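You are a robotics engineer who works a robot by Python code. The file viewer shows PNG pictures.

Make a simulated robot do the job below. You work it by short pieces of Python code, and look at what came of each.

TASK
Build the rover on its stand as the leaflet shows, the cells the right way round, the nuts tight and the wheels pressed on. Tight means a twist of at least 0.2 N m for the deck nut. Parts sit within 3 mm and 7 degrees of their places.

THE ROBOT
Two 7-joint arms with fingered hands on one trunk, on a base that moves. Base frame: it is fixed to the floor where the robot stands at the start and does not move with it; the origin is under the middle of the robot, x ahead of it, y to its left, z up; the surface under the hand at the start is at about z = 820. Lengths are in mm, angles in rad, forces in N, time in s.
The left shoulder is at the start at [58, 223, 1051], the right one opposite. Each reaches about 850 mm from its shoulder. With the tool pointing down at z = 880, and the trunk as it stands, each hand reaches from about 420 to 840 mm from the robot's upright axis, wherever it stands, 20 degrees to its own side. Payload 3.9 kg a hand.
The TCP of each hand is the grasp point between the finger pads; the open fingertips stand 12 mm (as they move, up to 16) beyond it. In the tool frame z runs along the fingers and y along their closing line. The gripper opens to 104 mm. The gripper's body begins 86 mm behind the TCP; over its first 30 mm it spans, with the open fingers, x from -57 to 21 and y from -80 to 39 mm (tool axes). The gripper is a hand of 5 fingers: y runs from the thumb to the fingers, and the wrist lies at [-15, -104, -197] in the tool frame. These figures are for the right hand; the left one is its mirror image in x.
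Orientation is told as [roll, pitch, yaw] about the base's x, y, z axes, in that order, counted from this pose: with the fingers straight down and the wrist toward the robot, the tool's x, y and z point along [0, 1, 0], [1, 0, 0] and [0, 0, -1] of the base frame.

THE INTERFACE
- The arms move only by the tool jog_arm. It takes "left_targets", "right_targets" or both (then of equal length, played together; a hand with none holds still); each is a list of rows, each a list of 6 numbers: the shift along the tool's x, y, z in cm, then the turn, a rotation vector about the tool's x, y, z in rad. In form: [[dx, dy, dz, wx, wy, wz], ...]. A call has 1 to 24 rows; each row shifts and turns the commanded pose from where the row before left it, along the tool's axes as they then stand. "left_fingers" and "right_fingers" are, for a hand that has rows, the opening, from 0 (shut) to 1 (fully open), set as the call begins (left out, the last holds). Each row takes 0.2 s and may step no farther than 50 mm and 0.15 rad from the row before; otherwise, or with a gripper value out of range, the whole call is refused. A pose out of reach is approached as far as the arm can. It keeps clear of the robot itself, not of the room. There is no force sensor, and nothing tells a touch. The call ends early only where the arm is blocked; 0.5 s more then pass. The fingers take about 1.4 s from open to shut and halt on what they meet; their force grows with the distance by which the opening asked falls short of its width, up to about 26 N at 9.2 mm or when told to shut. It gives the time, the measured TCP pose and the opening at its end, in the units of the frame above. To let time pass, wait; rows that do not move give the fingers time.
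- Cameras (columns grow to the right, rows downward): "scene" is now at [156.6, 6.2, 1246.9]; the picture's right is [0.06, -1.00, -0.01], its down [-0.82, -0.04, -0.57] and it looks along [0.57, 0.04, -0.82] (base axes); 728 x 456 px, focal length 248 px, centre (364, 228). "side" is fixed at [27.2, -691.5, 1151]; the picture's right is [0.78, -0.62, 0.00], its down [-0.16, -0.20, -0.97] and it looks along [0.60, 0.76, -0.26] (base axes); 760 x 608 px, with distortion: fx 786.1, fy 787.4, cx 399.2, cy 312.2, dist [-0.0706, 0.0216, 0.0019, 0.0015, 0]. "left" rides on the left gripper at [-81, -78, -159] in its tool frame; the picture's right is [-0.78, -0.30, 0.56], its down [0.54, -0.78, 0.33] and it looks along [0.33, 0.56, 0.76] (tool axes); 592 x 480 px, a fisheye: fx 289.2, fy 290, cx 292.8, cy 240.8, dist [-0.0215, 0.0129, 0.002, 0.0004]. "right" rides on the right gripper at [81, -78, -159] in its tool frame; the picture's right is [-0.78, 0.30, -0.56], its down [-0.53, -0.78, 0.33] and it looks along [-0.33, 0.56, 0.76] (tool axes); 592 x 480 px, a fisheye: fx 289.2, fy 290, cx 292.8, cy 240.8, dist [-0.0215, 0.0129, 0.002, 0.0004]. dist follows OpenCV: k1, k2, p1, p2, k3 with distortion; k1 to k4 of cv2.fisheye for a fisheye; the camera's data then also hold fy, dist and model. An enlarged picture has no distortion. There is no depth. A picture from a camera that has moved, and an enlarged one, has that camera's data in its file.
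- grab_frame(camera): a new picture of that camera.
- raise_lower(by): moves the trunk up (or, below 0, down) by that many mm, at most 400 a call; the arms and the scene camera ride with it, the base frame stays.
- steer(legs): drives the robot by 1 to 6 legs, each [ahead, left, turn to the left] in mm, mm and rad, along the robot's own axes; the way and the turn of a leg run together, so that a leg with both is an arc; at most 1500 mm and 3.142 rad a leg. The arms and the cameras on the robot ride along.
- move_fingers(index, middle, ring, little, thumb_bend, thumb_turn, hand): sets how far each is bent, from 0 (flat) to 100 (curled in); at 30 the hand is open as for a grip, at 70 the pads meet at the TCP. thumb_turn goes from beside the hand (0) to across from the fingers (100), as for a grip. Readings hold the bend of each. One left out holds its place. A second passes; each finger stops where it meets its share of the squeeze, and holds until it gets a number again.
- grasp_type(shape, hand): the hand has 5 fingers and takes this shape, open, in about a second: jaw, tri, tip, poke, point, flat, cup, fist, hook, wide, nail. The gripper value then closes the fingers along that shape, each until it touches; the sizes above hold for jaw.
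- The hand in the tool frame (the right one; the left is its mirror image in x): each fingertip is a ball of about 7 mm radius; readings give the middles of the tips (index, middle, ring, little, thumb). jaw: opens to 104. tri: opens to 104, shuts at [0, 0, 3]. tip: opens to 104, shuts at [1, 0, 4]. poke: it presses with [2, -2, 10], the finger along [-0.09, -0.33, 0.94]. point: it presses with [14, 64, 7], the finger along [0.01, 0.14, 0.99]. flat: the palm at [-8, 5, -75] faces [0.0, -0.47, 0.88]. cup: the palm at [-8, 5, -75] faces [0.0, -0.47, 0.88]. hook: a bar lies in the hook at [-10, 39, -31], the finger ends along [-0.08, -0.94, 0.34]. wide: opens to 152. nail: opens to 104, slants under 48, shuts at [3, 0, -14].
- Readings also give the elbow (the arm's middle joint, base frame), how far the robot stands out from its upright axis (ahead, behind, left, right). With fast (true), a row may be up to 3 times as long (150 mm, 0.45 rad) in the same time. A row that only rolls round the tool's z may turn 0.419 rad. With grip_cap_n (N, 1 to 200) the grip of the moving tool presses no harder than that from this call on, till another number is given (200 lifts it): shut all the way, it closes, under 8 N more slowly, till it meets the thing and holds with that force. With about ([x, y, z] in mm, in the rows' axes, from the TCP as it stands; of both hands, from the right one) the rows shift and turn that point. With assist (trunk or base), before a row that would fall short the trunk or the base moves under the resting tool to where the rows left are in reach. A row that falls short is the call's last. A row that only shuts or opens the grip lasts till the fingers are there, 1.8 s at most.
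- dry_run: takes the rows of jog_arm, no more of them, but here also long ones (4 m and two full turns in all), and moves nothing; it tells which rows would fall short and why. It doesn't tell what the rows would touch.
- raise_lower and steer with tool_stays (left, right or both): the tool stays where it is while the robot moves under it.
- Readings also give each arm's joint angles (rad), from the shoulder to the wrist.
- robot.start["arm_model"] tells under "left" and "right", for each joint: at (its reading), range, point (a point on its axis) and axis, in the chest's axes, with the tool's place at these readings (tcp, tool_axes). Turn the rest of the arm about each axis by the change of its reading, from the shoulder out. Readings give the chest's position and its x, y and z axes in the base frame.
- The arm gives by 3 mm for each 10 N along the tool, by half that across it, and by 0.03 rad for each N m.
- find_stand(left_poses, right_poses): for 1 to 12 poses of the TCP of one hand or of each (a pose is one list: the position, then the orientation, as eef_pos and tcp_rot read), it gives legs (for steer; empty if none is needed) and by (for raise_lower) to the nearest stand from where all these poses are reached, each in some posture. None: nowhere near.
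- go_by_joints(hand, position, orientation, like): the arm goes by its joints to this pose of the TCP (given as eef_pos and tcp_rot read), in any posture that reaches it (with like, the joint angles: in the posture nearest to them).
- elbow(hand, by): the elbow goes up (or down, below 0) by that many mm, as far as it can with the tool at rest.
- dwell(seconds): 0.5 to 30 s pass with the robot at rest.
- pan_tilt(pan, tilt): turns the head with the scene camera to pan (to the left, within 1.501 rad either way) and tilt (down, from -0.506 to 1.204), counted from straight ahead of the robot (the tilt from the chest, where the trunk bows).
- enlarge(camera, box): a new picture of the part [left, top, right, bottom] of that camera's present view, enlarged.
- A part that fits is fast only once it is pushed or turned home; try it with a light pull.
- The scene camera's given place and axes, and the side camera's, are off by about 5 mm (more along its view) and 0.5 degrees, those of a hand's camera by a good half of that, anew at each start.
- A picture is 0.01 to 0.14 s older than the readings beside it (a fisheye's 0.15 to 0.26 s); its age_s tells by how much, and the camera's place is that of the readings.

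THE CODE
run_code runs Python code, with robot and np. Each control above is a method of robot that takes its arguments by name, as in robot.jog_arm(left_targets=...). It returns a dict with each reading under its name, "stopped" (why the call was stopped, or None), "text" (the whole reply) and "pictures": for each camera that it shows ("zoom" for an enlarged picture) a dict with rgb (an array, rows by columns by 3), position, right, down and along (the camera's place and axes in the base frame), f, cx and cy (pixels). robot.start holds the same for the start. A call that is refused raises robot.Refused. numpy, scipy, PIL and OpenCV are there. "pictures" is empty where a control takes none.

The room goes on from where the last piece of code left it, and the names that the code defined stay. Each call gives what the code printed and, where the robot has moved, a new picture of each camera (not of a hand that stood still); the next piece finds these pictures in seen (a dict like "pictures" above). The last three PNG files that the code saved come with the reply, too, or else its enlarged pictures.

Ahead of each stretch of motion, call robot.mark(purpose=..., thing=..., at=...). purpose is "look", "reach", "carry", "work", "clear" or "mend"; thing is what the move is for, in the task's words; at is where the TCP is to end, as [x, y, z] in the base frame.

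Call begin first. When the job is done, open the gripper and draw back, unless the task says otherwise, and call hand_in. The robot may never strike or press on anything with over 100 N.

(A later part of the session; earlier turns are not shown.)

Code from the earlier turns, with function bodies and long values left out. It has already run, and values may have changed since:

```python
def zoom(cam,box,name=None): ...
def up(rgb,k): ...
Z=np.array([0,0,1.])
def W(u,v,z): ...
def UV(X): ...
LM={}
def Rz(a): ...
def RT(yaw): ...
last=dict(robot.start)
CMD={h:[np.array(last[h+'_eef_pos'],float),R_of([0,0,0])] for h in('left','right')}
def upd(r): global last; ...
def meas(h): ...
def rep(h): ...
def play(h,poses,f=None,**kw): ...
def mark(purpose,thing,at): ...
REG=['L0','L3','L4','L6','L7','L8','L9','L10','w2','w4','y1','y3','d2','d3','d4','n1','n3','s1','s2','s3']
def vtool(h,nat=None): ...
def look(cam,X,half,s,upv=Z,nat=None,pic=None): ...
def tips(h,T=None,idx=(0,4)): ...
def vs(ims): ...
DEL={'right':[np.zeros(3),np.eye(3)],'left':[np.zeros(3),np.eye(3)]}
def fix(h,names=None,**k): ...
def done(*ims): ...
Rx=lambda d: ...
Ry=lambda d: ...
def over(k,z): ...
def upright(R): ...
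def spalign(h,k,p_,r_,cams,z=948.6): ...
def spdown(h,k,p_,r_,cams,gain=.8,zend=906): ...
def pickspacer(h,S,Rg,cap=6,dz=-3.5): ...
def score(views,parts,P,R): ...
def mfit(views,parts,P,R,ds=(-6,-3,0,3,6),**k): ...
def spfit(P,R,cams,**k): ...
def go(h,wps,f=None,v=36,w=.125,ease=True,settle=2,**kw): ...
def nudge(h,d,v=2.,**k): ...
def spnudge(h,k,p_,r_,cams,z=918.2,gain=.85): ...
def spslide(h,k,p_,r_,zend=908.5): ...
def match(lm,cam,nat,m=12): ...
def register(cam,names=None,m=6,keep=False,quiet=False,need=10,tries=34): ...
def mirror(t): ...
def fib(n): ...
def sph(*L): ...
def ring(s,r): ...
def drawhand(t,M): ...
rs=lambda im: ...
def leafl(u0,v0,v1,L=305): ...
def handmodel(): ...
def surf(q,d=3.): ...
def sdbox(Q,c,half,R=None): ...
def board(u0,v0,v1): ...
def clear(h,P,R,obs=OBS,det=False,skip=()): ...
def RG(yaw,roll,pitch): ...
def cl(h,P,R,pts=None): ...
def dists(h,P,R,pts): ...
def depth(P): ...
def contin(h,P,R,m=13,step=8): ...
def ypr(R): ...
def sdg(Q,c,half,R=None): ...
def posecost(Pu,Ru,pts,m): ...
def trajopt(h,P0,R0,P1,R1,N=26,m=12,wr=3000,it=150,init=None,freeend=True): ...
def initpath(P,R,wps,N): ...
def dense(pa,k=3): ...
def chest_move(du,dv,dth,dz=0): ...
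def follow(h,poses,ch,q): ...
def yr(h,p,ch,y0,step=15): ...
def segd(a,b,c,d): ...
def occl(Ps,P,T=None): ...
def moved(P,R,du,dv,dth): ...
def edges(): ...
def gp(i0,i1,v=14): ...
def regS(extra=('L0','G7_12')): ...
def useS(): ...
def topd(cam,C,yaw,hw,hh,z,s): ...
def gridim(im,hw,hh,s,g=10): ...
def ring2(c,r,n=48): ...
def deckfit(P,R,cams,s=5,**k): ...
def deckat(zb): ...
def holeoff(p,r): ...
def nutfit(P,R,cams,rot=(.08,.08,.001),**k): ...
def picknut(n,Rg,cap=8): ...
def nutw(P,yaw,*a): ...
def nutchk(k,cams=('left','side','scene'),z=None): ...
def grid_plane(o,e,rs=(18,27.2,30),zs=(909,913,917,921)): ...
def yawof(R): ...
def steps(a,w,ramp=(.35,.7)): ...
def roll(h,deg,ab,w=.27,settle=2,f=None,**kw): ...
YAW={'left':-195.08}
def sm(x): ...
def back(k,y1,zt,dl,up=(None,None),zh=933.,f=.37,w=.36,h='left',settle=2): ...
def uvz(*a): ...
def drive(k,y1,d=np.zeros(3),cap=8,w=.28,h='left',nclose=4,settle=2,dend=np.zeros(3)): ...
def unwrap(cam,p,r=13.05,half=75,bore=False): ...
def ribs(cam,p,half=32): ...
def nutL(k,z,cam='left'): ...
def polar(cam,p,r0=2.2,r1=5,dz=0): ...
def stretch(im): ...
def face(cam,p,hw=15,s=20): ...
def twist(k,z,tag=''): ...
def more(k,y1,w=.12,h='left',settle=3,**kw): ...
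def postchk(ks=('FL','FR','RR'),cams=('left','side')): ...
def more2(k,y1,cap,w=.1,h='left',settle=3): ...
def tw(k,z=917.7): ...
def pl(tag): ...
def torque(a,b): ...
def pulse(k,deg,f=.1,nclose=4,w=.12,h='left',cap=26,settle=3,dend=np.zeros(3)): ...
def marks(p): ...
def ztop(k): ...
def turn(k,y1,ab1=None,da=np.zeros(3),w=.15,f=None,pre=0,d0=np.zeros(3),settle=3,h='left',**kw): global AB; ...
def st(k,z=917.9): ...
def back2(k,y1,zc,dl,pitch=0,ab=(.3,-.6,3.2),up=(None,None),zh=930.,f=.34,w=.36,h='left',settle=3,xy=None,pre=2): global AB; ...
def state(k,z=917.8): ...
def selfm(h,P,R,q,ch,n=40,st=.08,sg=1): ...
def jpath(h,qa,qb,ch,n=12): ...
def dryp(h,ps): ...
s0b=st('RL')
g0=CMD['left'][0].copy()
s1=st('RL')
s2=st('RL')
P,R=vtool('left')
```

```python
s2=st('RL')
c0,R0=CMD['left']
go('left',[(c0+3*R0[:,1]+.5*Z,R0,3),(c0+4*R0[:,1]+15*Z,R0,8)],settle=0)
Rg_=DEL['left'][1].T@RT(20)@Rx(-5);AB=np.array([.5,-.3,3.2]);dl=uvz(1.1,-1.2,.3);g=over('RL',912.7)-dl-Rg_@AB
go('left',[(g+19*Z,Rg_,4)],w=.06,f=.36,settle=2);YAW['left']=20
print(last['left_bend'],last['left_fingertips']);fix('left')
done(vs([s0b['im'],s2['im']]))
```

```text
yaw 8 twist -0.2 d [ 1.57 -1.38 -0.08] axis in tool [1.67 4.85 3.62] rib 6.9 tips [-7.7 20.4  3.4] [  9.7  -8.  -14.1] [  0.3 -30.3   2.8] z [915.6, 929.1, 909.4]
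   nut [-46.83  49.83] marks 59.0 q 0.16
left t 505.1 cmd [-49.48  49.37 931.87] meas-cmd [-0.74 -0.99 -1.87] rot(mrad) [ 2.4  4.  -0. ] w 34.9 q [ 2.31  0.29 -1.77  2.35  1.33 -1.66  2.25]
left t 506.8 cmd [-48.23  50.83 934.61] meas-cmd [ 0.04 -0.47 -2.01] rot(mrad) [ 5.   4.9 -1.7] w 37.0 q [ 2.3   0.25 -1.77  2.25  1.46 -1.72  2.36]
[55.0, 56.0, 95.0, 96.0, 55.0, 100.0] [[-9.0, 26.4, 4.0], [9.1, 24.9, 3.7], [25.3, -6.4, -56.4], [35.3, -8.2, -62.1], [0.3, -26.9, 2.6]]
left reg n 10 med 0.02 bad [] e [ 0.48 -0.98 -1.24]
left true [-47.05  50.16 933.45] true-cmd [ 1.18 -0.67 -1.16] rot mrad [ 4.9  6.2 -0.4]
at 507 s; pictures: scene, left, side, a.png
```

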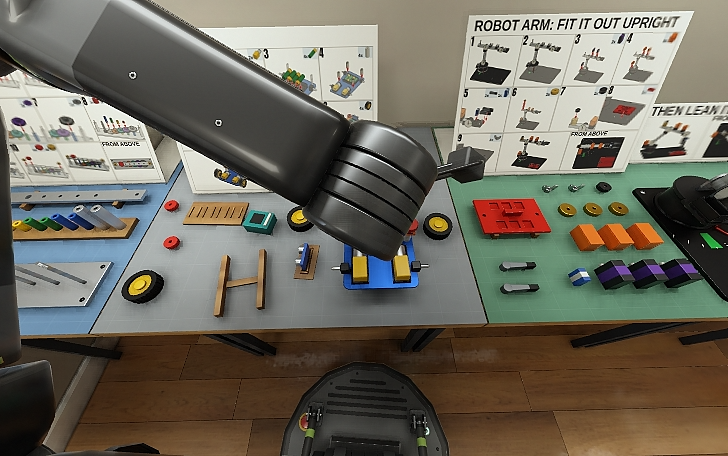

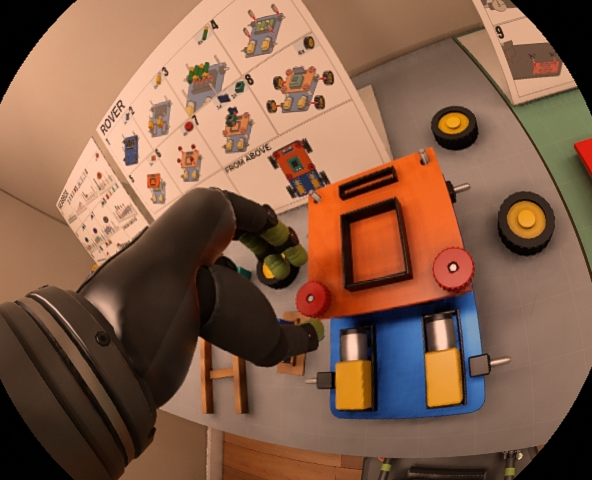

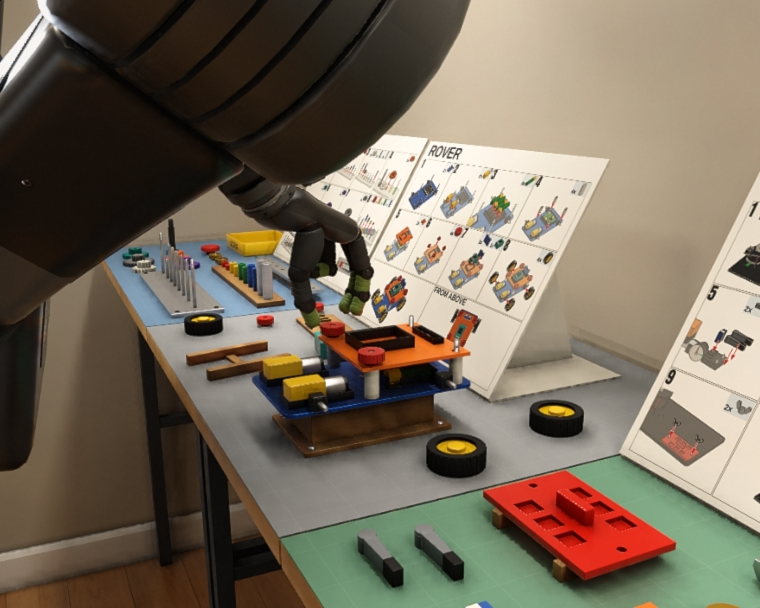

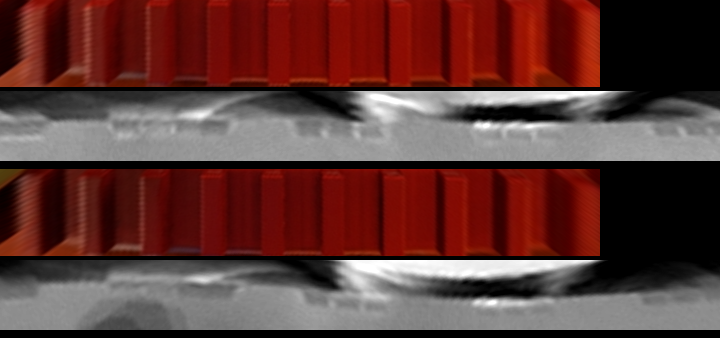

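```python
mark('work','deck nut, rear left',g)
g=g-.3*Z+uvz(0,-.5,0)
go('left',[(g+5*Z,Rg_,10),(g,Rg_,3)],settle=3)
s0c=st('RL');print(UV(s0c['P']));done(s0c['im'],s0c['v'],look('side',over('RL',912),(40,30),8)['rgb'])
```

```text
left t 508.5 cmd [-48.23  50.33 915.31] meas-cmd [ 0.69  0.78 -1.81] rot(mrad) [ 3.4  3.3 -1.9] w 37.0 q [ 2.26  0.23 -1.81  2.27  1.41 -1.72  2.4 ]
yaw 20 twist -1.8 d [ 1.7   0.37 -0.66] axis in tool [-1.06 -1.01  1.26] rib 6.7 tips [-9.  26.4  4. ] [ 9.1 24.9  3.7] [  0.3 -26.9   2.6] z [912.9, 913.2, 909.7]
   nut [-47.02  49.41] marks 81.0 q 0.18
[-46.53  50.71 914.65]
at 509 s; pictures: scene, left, side, a.png, b.png, c.png
```

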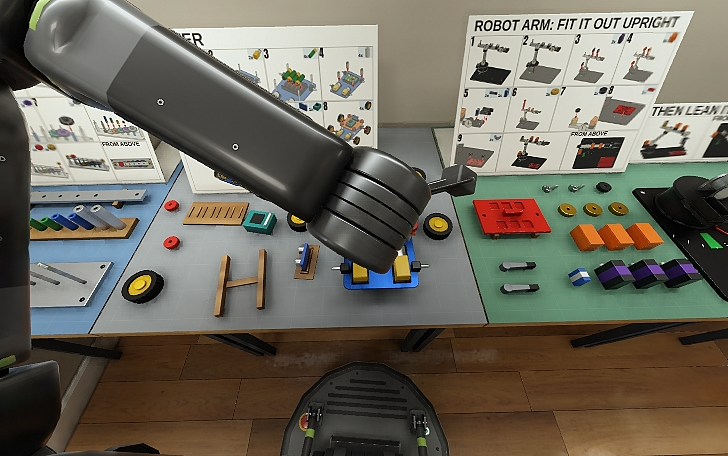

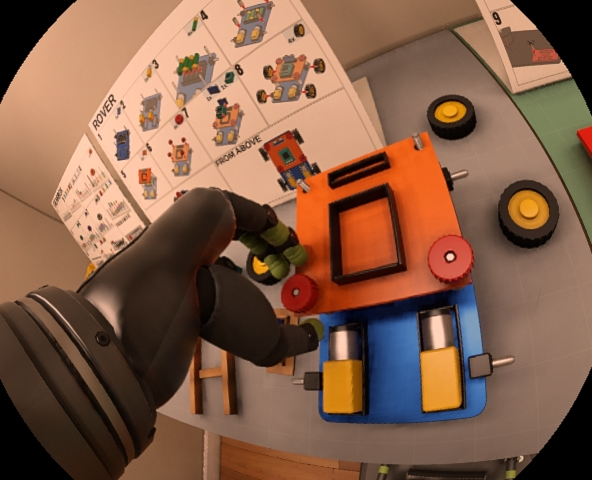

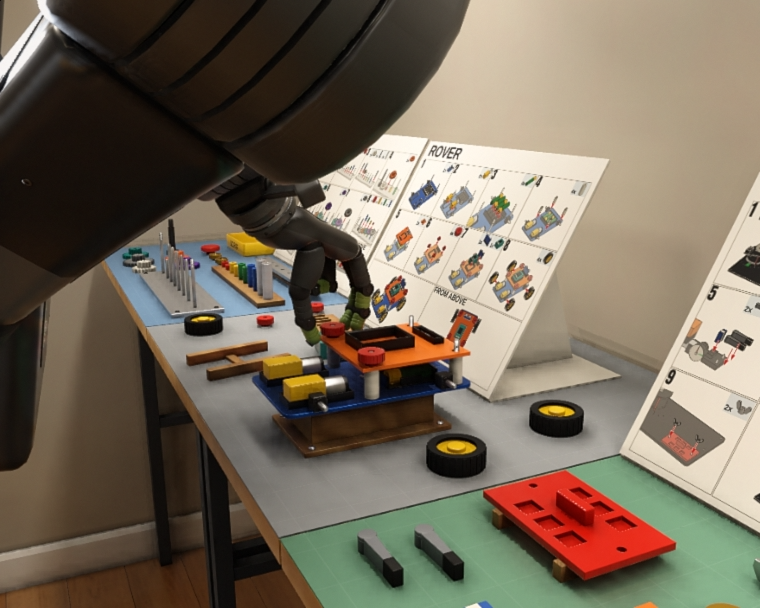

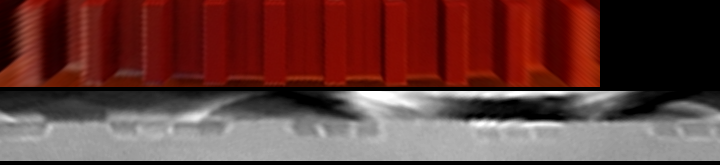

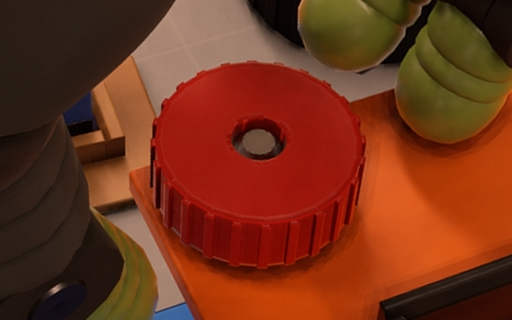

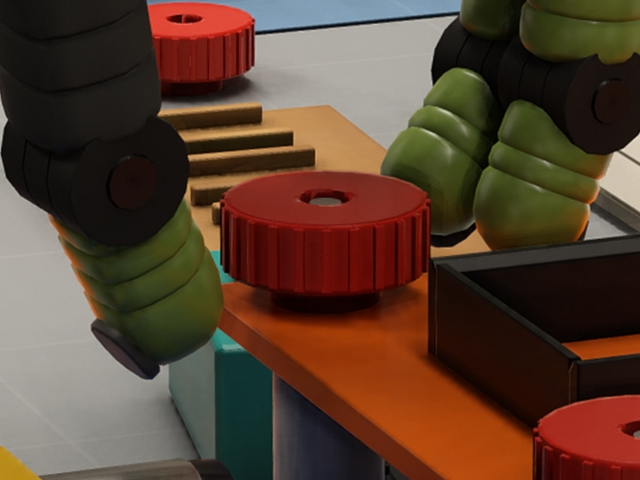

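```python
g0=CMD['left'][0].copy()
turn('RL',20,ab1=(1.7,5.0,3.2),pre=6,d0=.9*Z,f=.05,grip_cap_n=200,settle=1)
s1=st('RL');torque(s1,dict(s0c,P=s0c['P']+(CMD['left'][0]-g0)));done(vs([s0c['im'],s1['im']]),s1['v'],look('side',over('RL',912),(40,30),8)['rgb'])
```

```text
left t 510.4 cmd [-52.78  47.41 915.72] meas-cmd [-2.9   4.51  1.58] rot(mrad) [10.3  4.7 -1.2] w 7.3 q [ 2.27  0.22 -1.8   2.27  1.44 -1.73  2.41]
yaw 20 twist 1.5 d [-0.93  3.77  1.49] axis in tool [-3.57  5.17  4.36] rib 11.7 tips [-11.4  17.6   5.8] [ 9.6 -2.7 -4.5] [-0.8 -7.6  1.1] z [912.9, 921.6, 915.4]
   nut [-47.29  49.76] marks 28.4 q 0.17
springback 3.3 mrad, side force [-17.5  22.7] torque -0.011
at 510 s; pictures: scene, left, side, a.png, b.png, c.png
```

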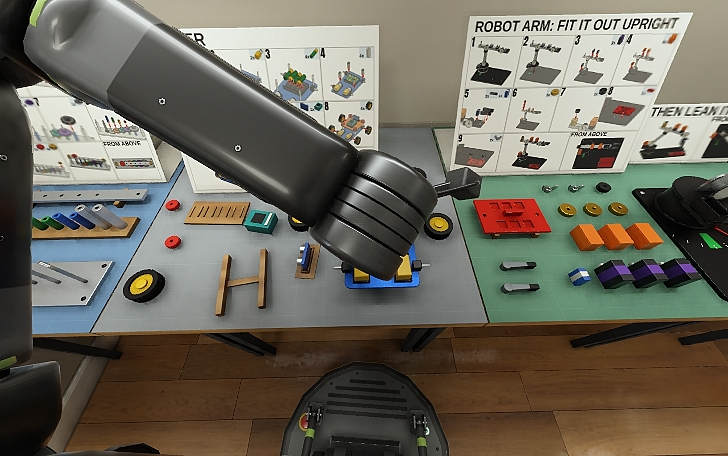

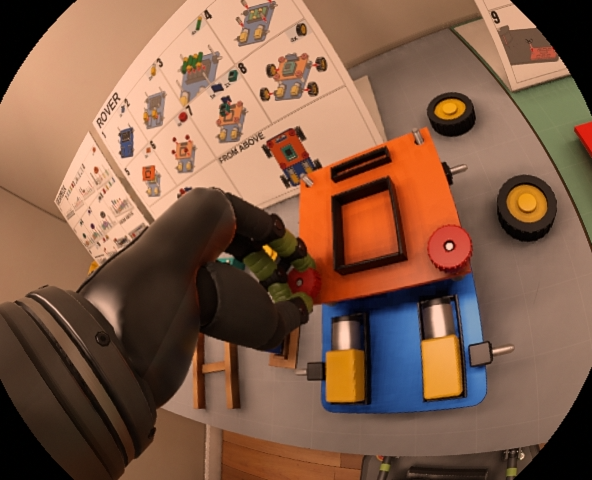

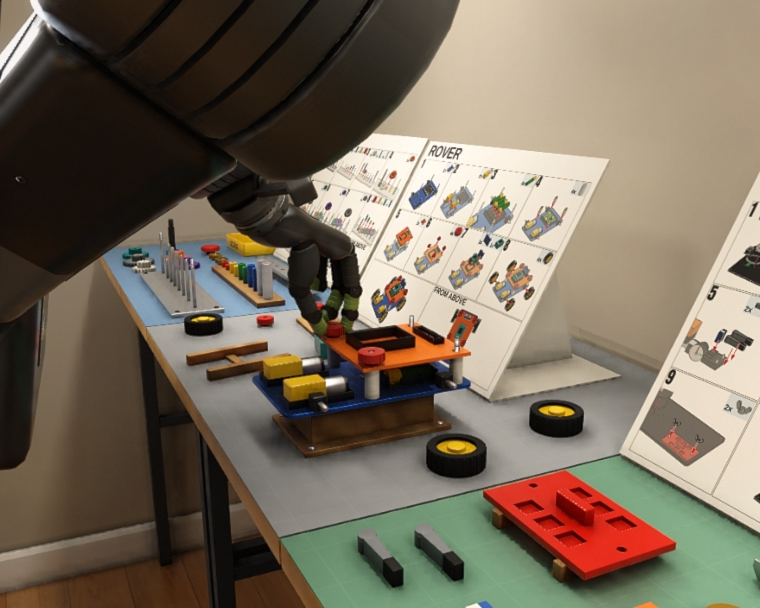

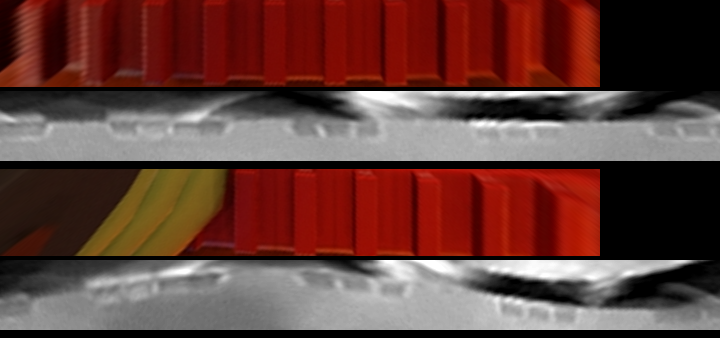

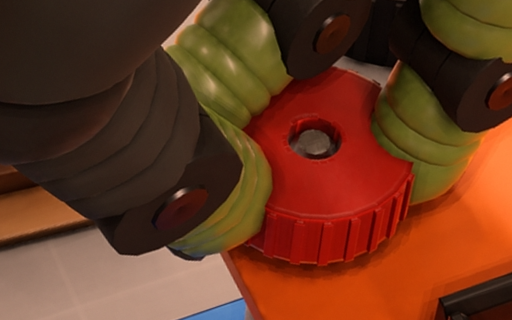

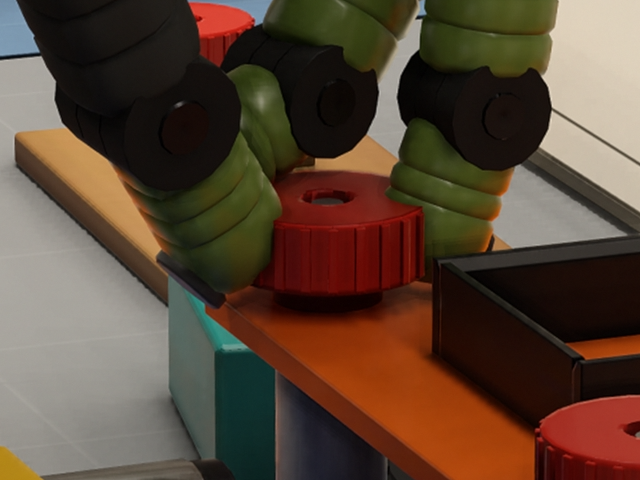

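```python
mark('mend','deck nut, rear left',CMD['left'][0]+16*Z)
r=upd(robot.move_fingers(index=54,middle=78,thumb_bend=55,hand='left'));rep('left');print(last['left_bend'],last['left_fingertips'])
p,R=meas('left');e=p-CMD['left'][0]
if np.linalg.norm(e)<3.5:
    AB=np.array([.5,-.3,3.2]);g=g0+uvz(-.5,-1.2,.6)
    go('left',[(g+16*Z,Rg_,8)],settle=0)
    r=upd(robot.move_fingers(index=55,middle=55,thumb_bend=55,hand='left'));print(last['left_bend'],last['left_fingertips'])
    mark('work','deck nut, rear left',g)
    go('left',[(g+5*Z,Rg_,10),(g,Rg_,3)],settle=3)
    s0d=st('RL');print(UV(s0d['P']));done(vs([s0c['im'],s0d['im']]),s0d['v'],look('side',over('RL',912),(40,30),8)['rgb'])
else: done()
```

```text
left t 511.7 cmd [-52.78  47.41 915.72] meas-cmd [ 0.21  0.48 -1.82] rot(mrad) [ 4.3  6.8 -1.7] w 40.5 q [ 2.26  0.21 -1.8   2.27  1.43 -1.72  2.42]
[54.0, 78.0, 100.0, 100.0, 58.0, 100.0] [[-6.0, 27.7, 3.9], [9.6, -6.6, -12.0], [23.8, -7.0, -63.6], [37.0, -6.0, -69.2], [2.0, -26.8, 3.4]]
left t 512.8 cmd [-48.73  49.13 931.91] meas-cmd [-1.93  0.8  -1.21] rot(mrad) [ 2.4  6.1 -1.9] w 40.4 q [ 2.29  0.24 -1.77  2.26  1.45 -1.73  2.37]
[55.0, 56.0, 100.0, 100.0, 56.0, 100.0] [[-6.6, 26.0, 4.1], [10.8, 26.2, 4.1], [23.8, -7.0, -63.6], [37.0, -6.0, -69.2], [2.0, -26.8, 3.4]]
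left t 515.6 cmd [-48.73  49.13 915.91] meas-cmd [ 0.08  0.   -2.91] rot(mrad) [ 3.1  4.2 -1.9] w 38.6 q [ 2.26  0.23 -1.8   2.27  1.41 -1.72  2.4 ]
yaw 20 twist -1.4 d [ 1.72 -0.22 -0.94] axis in tool [0.26 0.25 1.7 ] rib 11.2 tips [-6.6 26.   4.1] [10.8 26.2  4.1] [  2.  -26.8   3.4] z [913.1, 913.3, 909.2]
   nut [-46.73  49.3 ] marks 8.5 q 0.10
[-47.01  48.92 914.97]
at 516 s; pictures: scene, left, side, a.png, b.png, c.png
```

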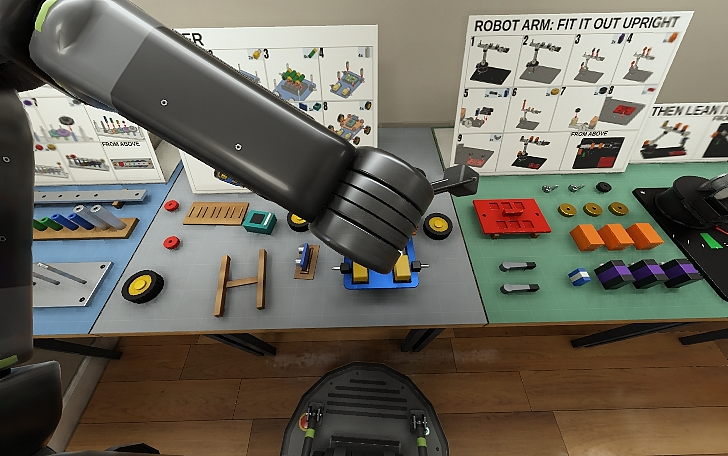

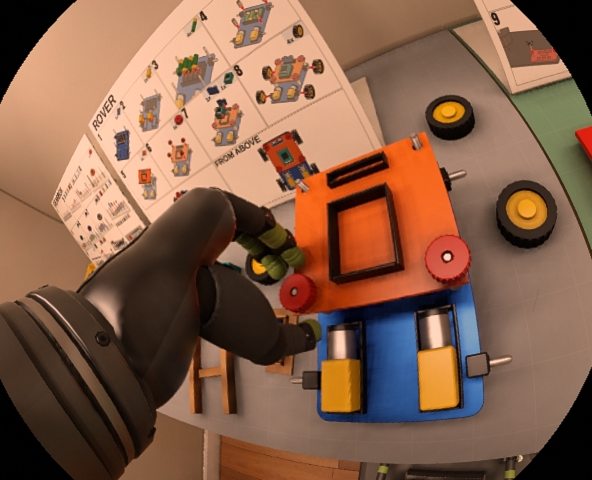

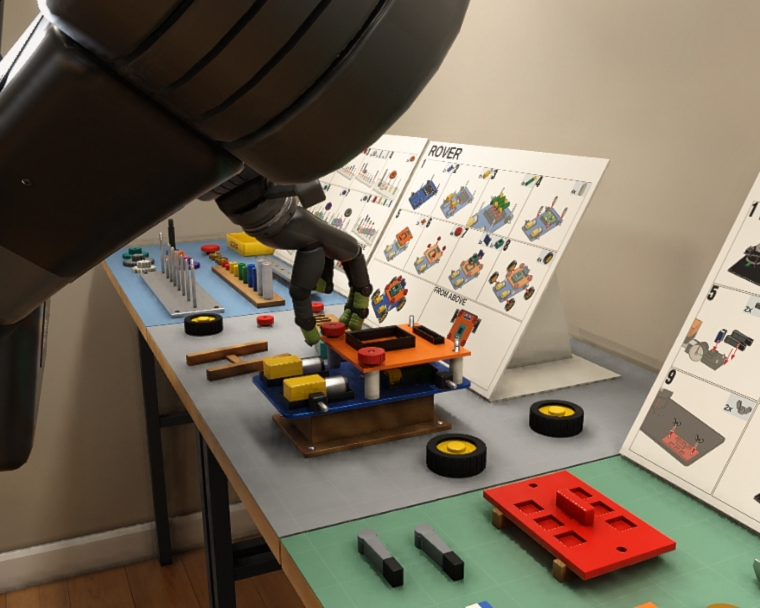

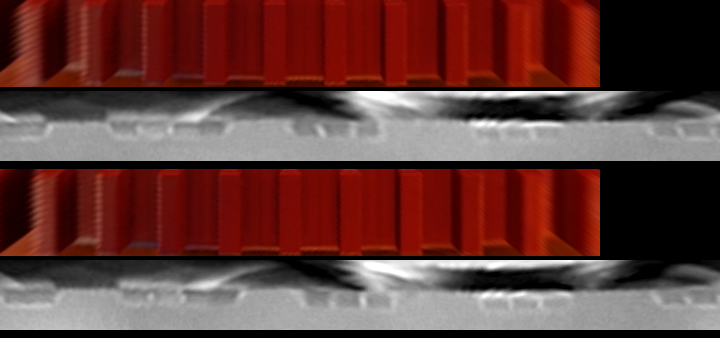

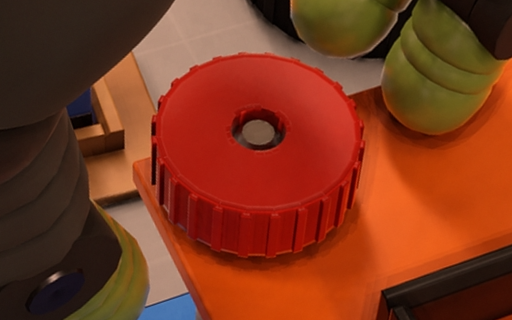

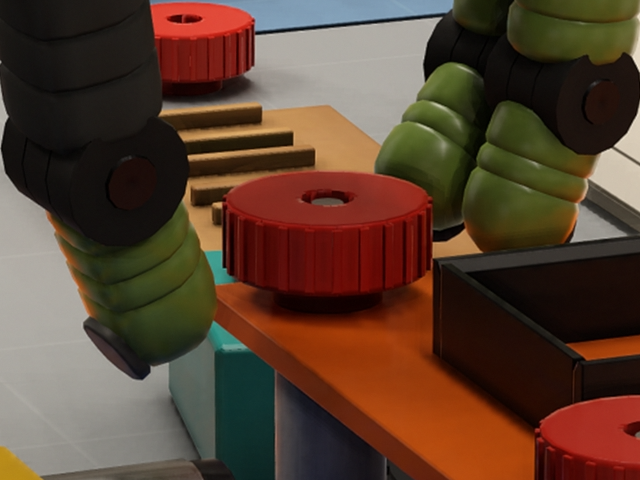

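```python
AB=s0d['a'].copy();g0=CMD['left'][0].copy()
turn('RL',20,ab1=(2.0,.25,AB[2]),pre=2,d0=1.2*Z,settle=0)
r=upd(robot.move_fingers(index=65,middle=65,thumb_bend=70,hand='left'));rep('left');print(last['left_bend'])
s1=st('RL');torque(s1,dict(s0d,P=s0d['P']+(CMD['left'][0]-g0)));done(vs([s0d['im'],s1['im']]),s1['v'],look('side',over('RL',912),(40,30),8)['rgb'])
```

```text
left t 516.3 cmd [-48.14  47.49 917.11] meas-cmd [-0.01  0.32 -2.21] rot(mrad) [ 2.4  6.1 -1.9] w 38.6 q [ 2.26  0.22 -1.8   2.26  1.42 -1.72  2.4 ]
left t 517.6 cmd [-48.14  47.49 917.11] meas-cmd [-1.12 -0.23 -1.11] rot(mrad) [ 2.4  6.1 -1.9] w 12.9 q [ 2.26  0.22 -1.8   2.26  1.42 -1.72  2.4 ]
[64.0, 62.0, 100.0, 100.0, 68.0, 100.0]
yaw 20 twist -2.2 d [-0.23 -0.69  0.38] axis in tool [2.11 2.18 4.41] rib 11.1 tips [-5.9 14.3  3.9] [12.1 16.5  3.6] [  1.4 -12.6   4.9] z [914.8, 915.4, 911.5]
   nut [-46.69  49.66] marks 2.7 q 0.42
springback -0.7 mrad, side force [-13.   -3.2] torque -0.056
at 518 s; pictures: scene, left, side, a.png, b.png, c.png
```

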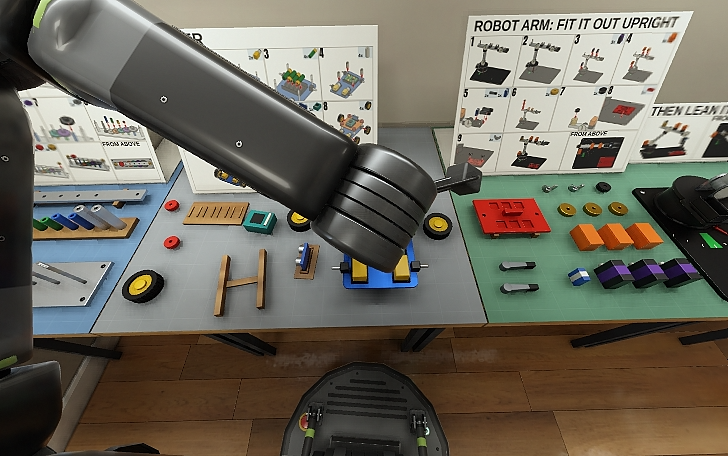

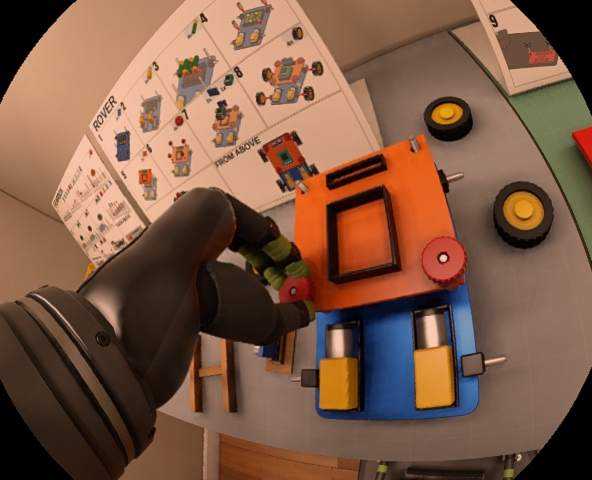

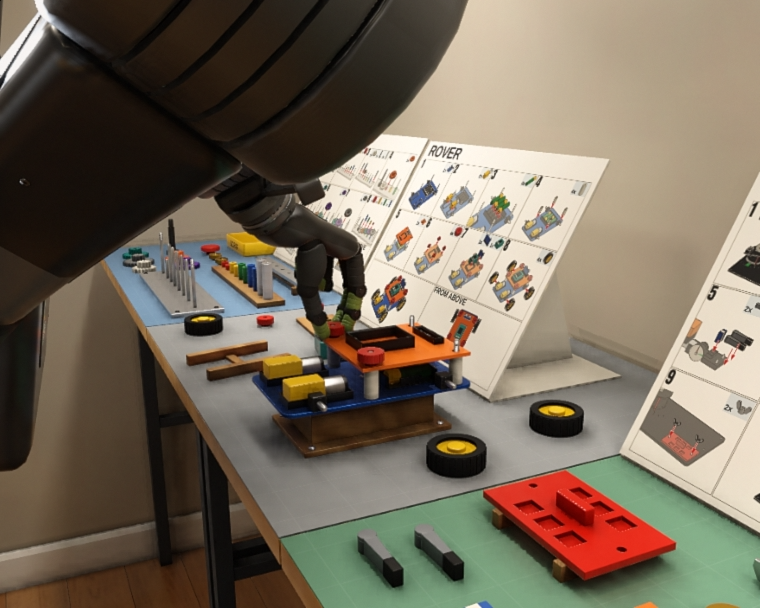

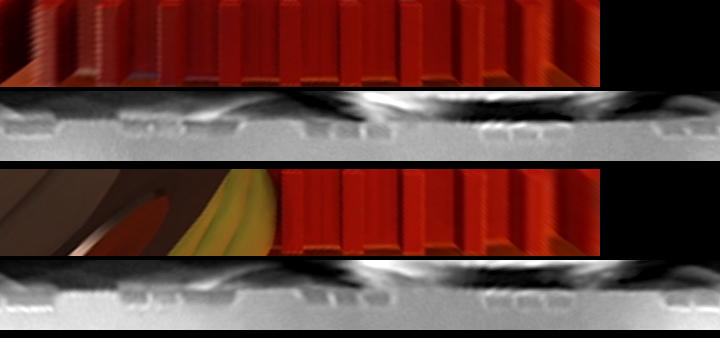

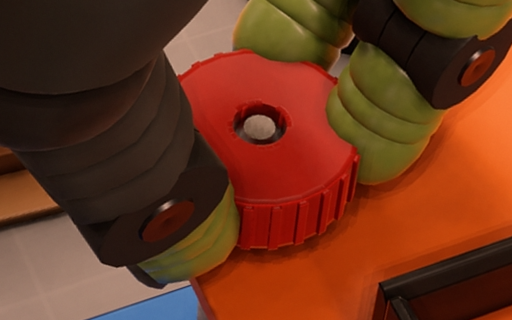

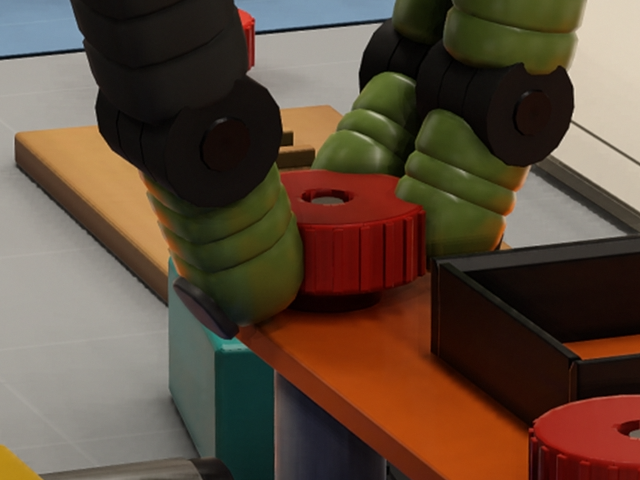

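```python
turn('RL',4,ab1=(2.2,3.6,AB[2]),pre=2,d0=.3*Z,w=.1)
print(last['left_bend'])
s2=st('RL');torque(s2,dict(s0d,R=Rz(np.radians(-16))@s0d['R'],P=s0d['P']+(CMD['left'][0]-g0)));done(vs([s1['im'],s2['im']]),s2['v'],look('side',over('RL',912),(40,30),8)['rgb'])
```

```text
left t 519.9 cmd [-52.02  47.06 917.1 ] meas-cmd [-0.72  0.68 -1.  ] rot(mrad) [6.2 1.4 3.6] w 11.4 q [ 2.29  0.33 -1.79  2.36  1.3  -1.6   2.18]
[63.0, 63.0, 100.0, 100.0, 70.0, 100.0]
yaw 4 twist 4.4 d [1.49 0.76 0.19] axis in tool [2.47 3.39 4.33] rib 7.6 tips [-7.1 15.   4.9] [ 9.9 14.8  4.7] [ 3.6 -9.6  4.2] z [913.7, 914.0, 912.3]
   nut [-46.95  50.59] marks 24.0 q 0.41
springback 5.8 mrad, side force [-1.5  6.5] torque 0.167
at 520 s; pictures: scene, left, side, a.png, b.png, c.png
```

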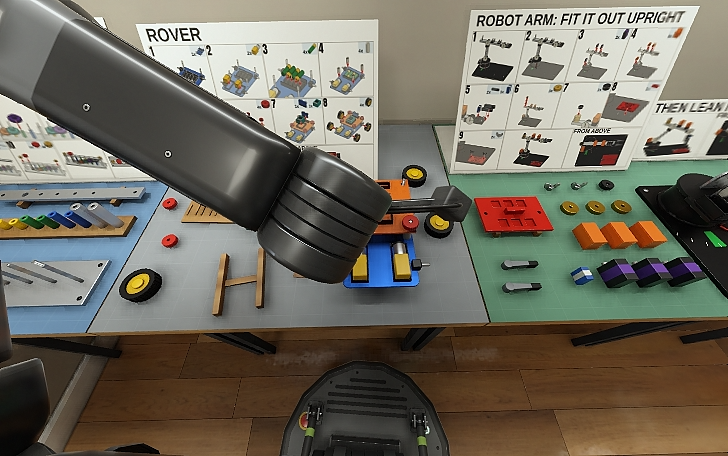

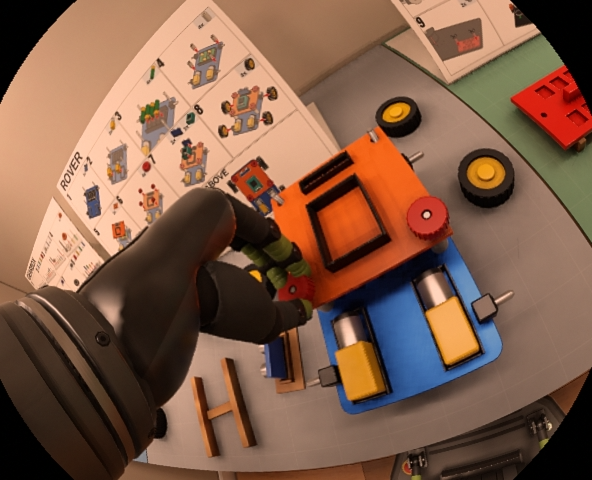

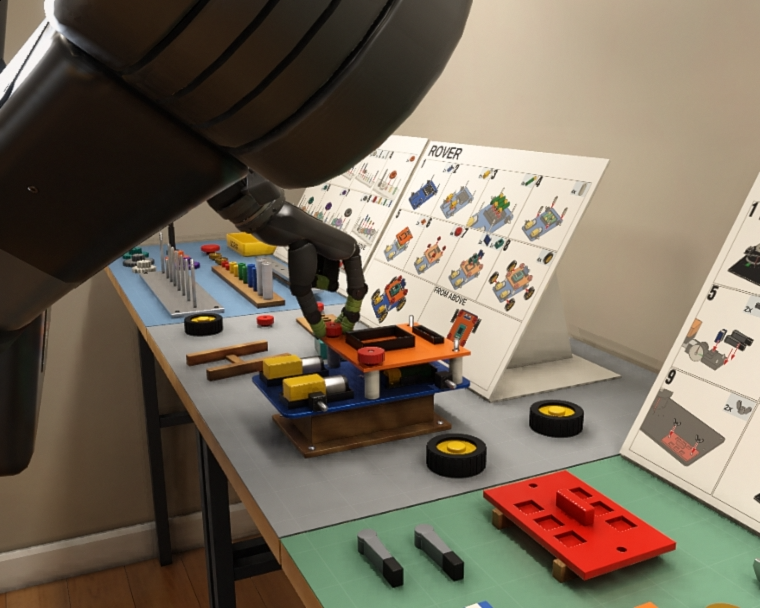

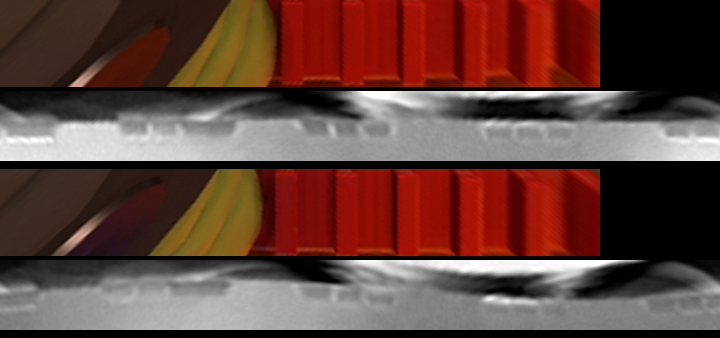

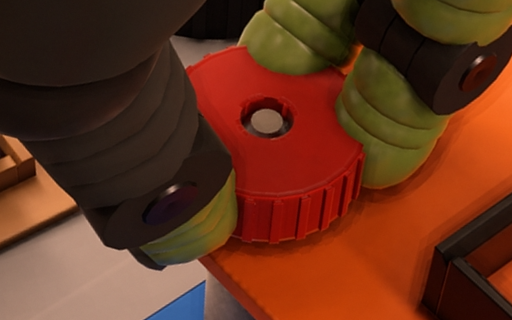

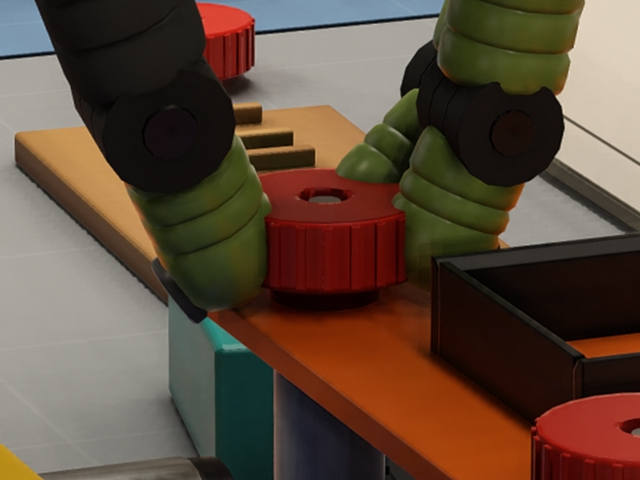

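```python
r=upd(robot.move_fingers(index=66,middle=66,thumb_bend=74,hand='left'));print(last['left_bend'],last['left_fingertips'])
turn('RL',-12,ab1=(2.2,6.2,AB[2]),pre=2,d0=.3*Z,w=.1)
print(last['left_bend'])
s3=st('RL');torque(s3,dict(s0d,R=Rz(np.radians(-32))@s0d['R'],P=s0d['P']+(CMD['left'][0]-g0)));done(vs([s2['im'],s3['im']]),s3['v'],look('side',over('RL',912),(40,30),8)['rgb'])
```

```text
[64.0, 66.0, 100.0, 100.0, 77.0, 100.0] [[-4.7, 13.1, 4.3], [9.5, 12.7, 3.9], [23.9, -7.1, -63.3], [37.0, -6.0, -69.2], [-5.2, 6.9, -2.0]]
left t 523.6 cmd [-55.09  48.68 917.16] meas-cmd [ 0.42 -2.89  4.84] rot(mrad) [-0.2 -7.2 -4.6] w 25.8 q [ 2.27  0.46 -1.8   2.44  1.17 -1.43  1.92]
[66.0, 65.0, 100.0, 100.0, 69.0, 100.0]
yaw -12 twist -2.3 d [ 2.61 -1.58  7.12] axis in tool [ 3.92  5.44 11.57] rib 4.0 tips [-6.7 11.7  4.5] [ 9.5 14.5  3.1] [ 20.4 -18.5   0.8] z [920.9, 922.6, 921.7]
   nut [-45.25  49.56] marks 82.9 q 0.45
springback -0.9 mrad, side force [ 6.  -9.1] torque 0.050
at 524 s; pictures: scene, left, side, a.png, b.png, c.png
```

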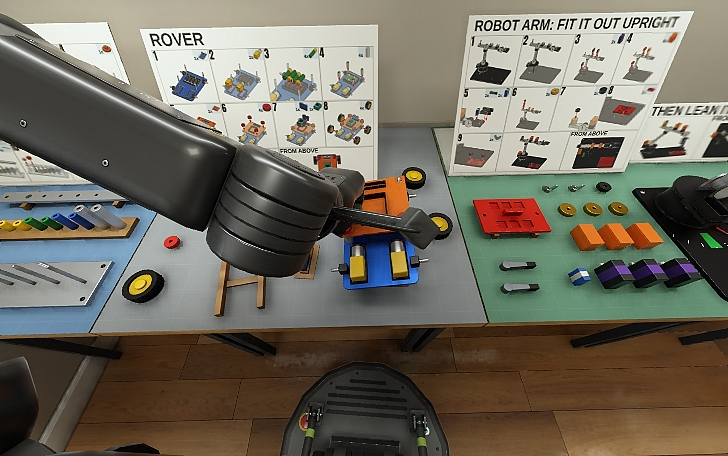

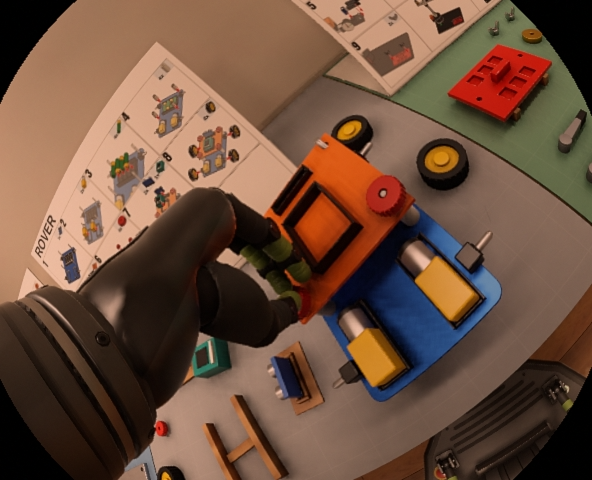

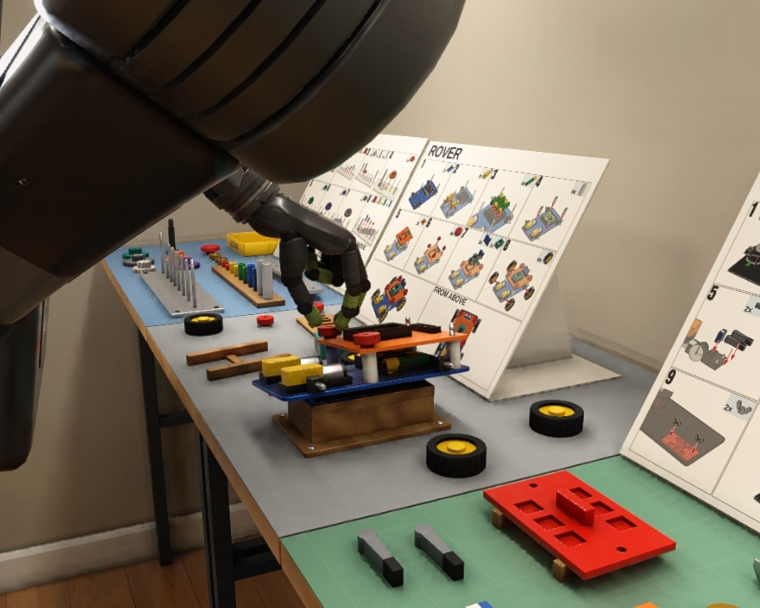

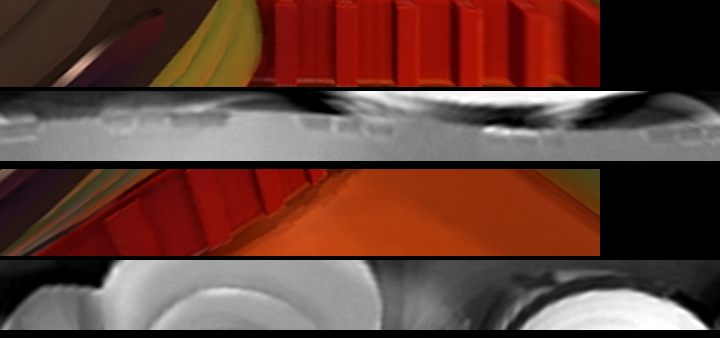

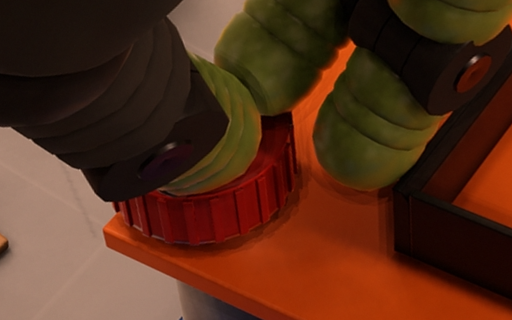

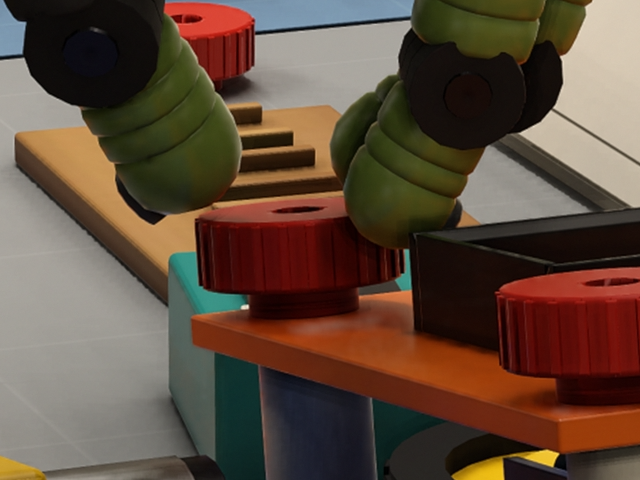

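```python
P,R=s3['P'],s3['R'];print(UV(P),[UV(t) for t in tips('left',(P,R),(0,1,4))])
done(look('side',W(-40,0,885),(130,70),5)['rgb'],look('scene',W(-40,0,885),(110,110),4)['rgb'] if False else up(zoom('scene',[320,170,450,300])['rgb'],1),look('left',W(-60,30,890),(90,70),6,upv=-R[:,2])['rgb'])
```

```text
[-52.48  47.11 924.28] [array([-42.08,  38.  , 920.94]), array([-36.07,  53.28, 922.62]), array([-66.08,  70.93, 921.68])]
at 524 s; pictures: a.png, b.png, c.png
```

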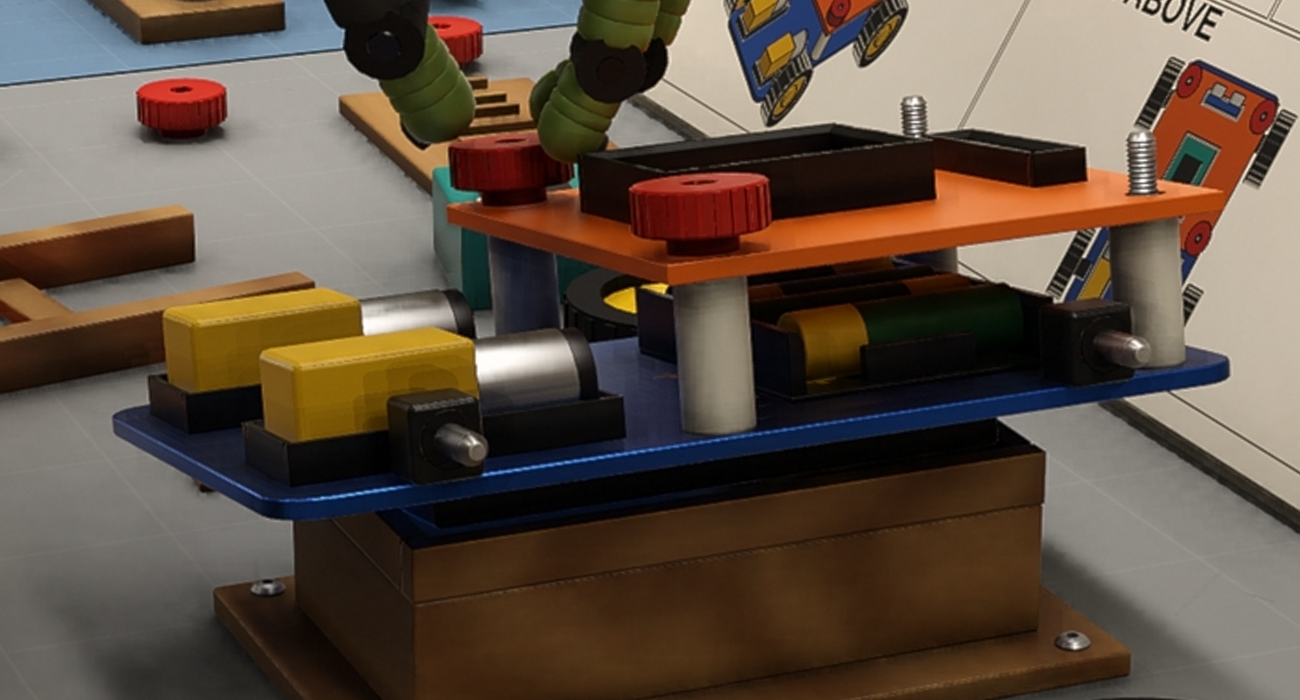

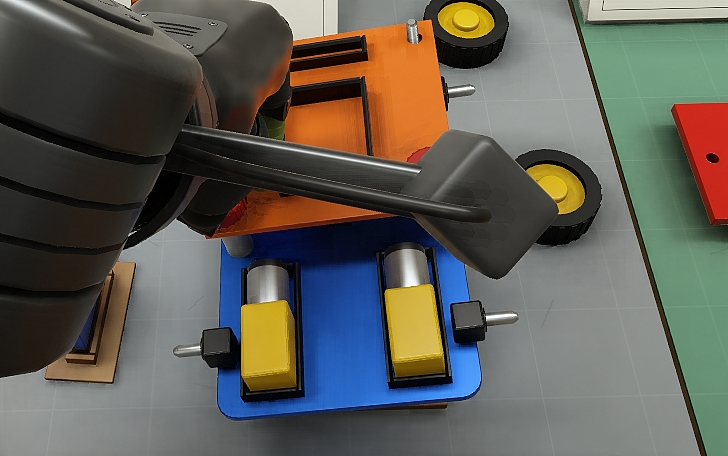

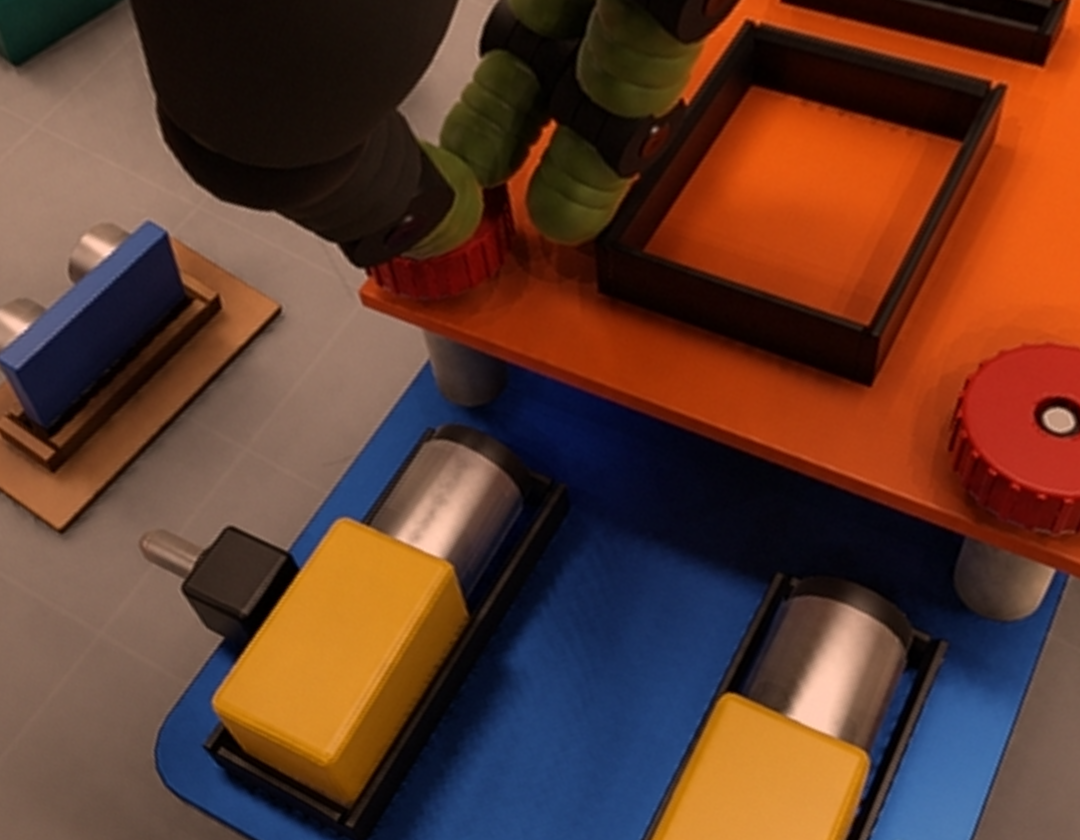

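```python
c0,R0=CMD['left'];mark('mend','chassis tipped on its stand',c0+uvz(0,-4,22))
go('left',[(c0+uvz(0,-2,10),R0,1.6)],settle=2);print(last['left_bend'],last['left_fingertips'])
done(look('side',W(-40,0,885),(130,70),5)['rgb'])
```

```text
left t 526.1 cmd [-55.09  46.68 927.16] meas-cmd [ 1.05 -1.47  0.44] rot(mrad) [ 3.9  2.2 -4.5] w 0.0 q [ 2.28  0.46 -1.78  2.43  1.2  -1.43  1.9 ]
[62.0, 65.0, 100.0, 100.0, 80.0, 100.0] [[-6.9, 15.9, 4.5], [10.7, 13.3, 3.8], [24.0, -5.9, -63.4], [37.0, -6.0, -69.2], [-1.0, 9.9, -4.8]]
at 526 s; pictures: scene, left, side, a.png
```

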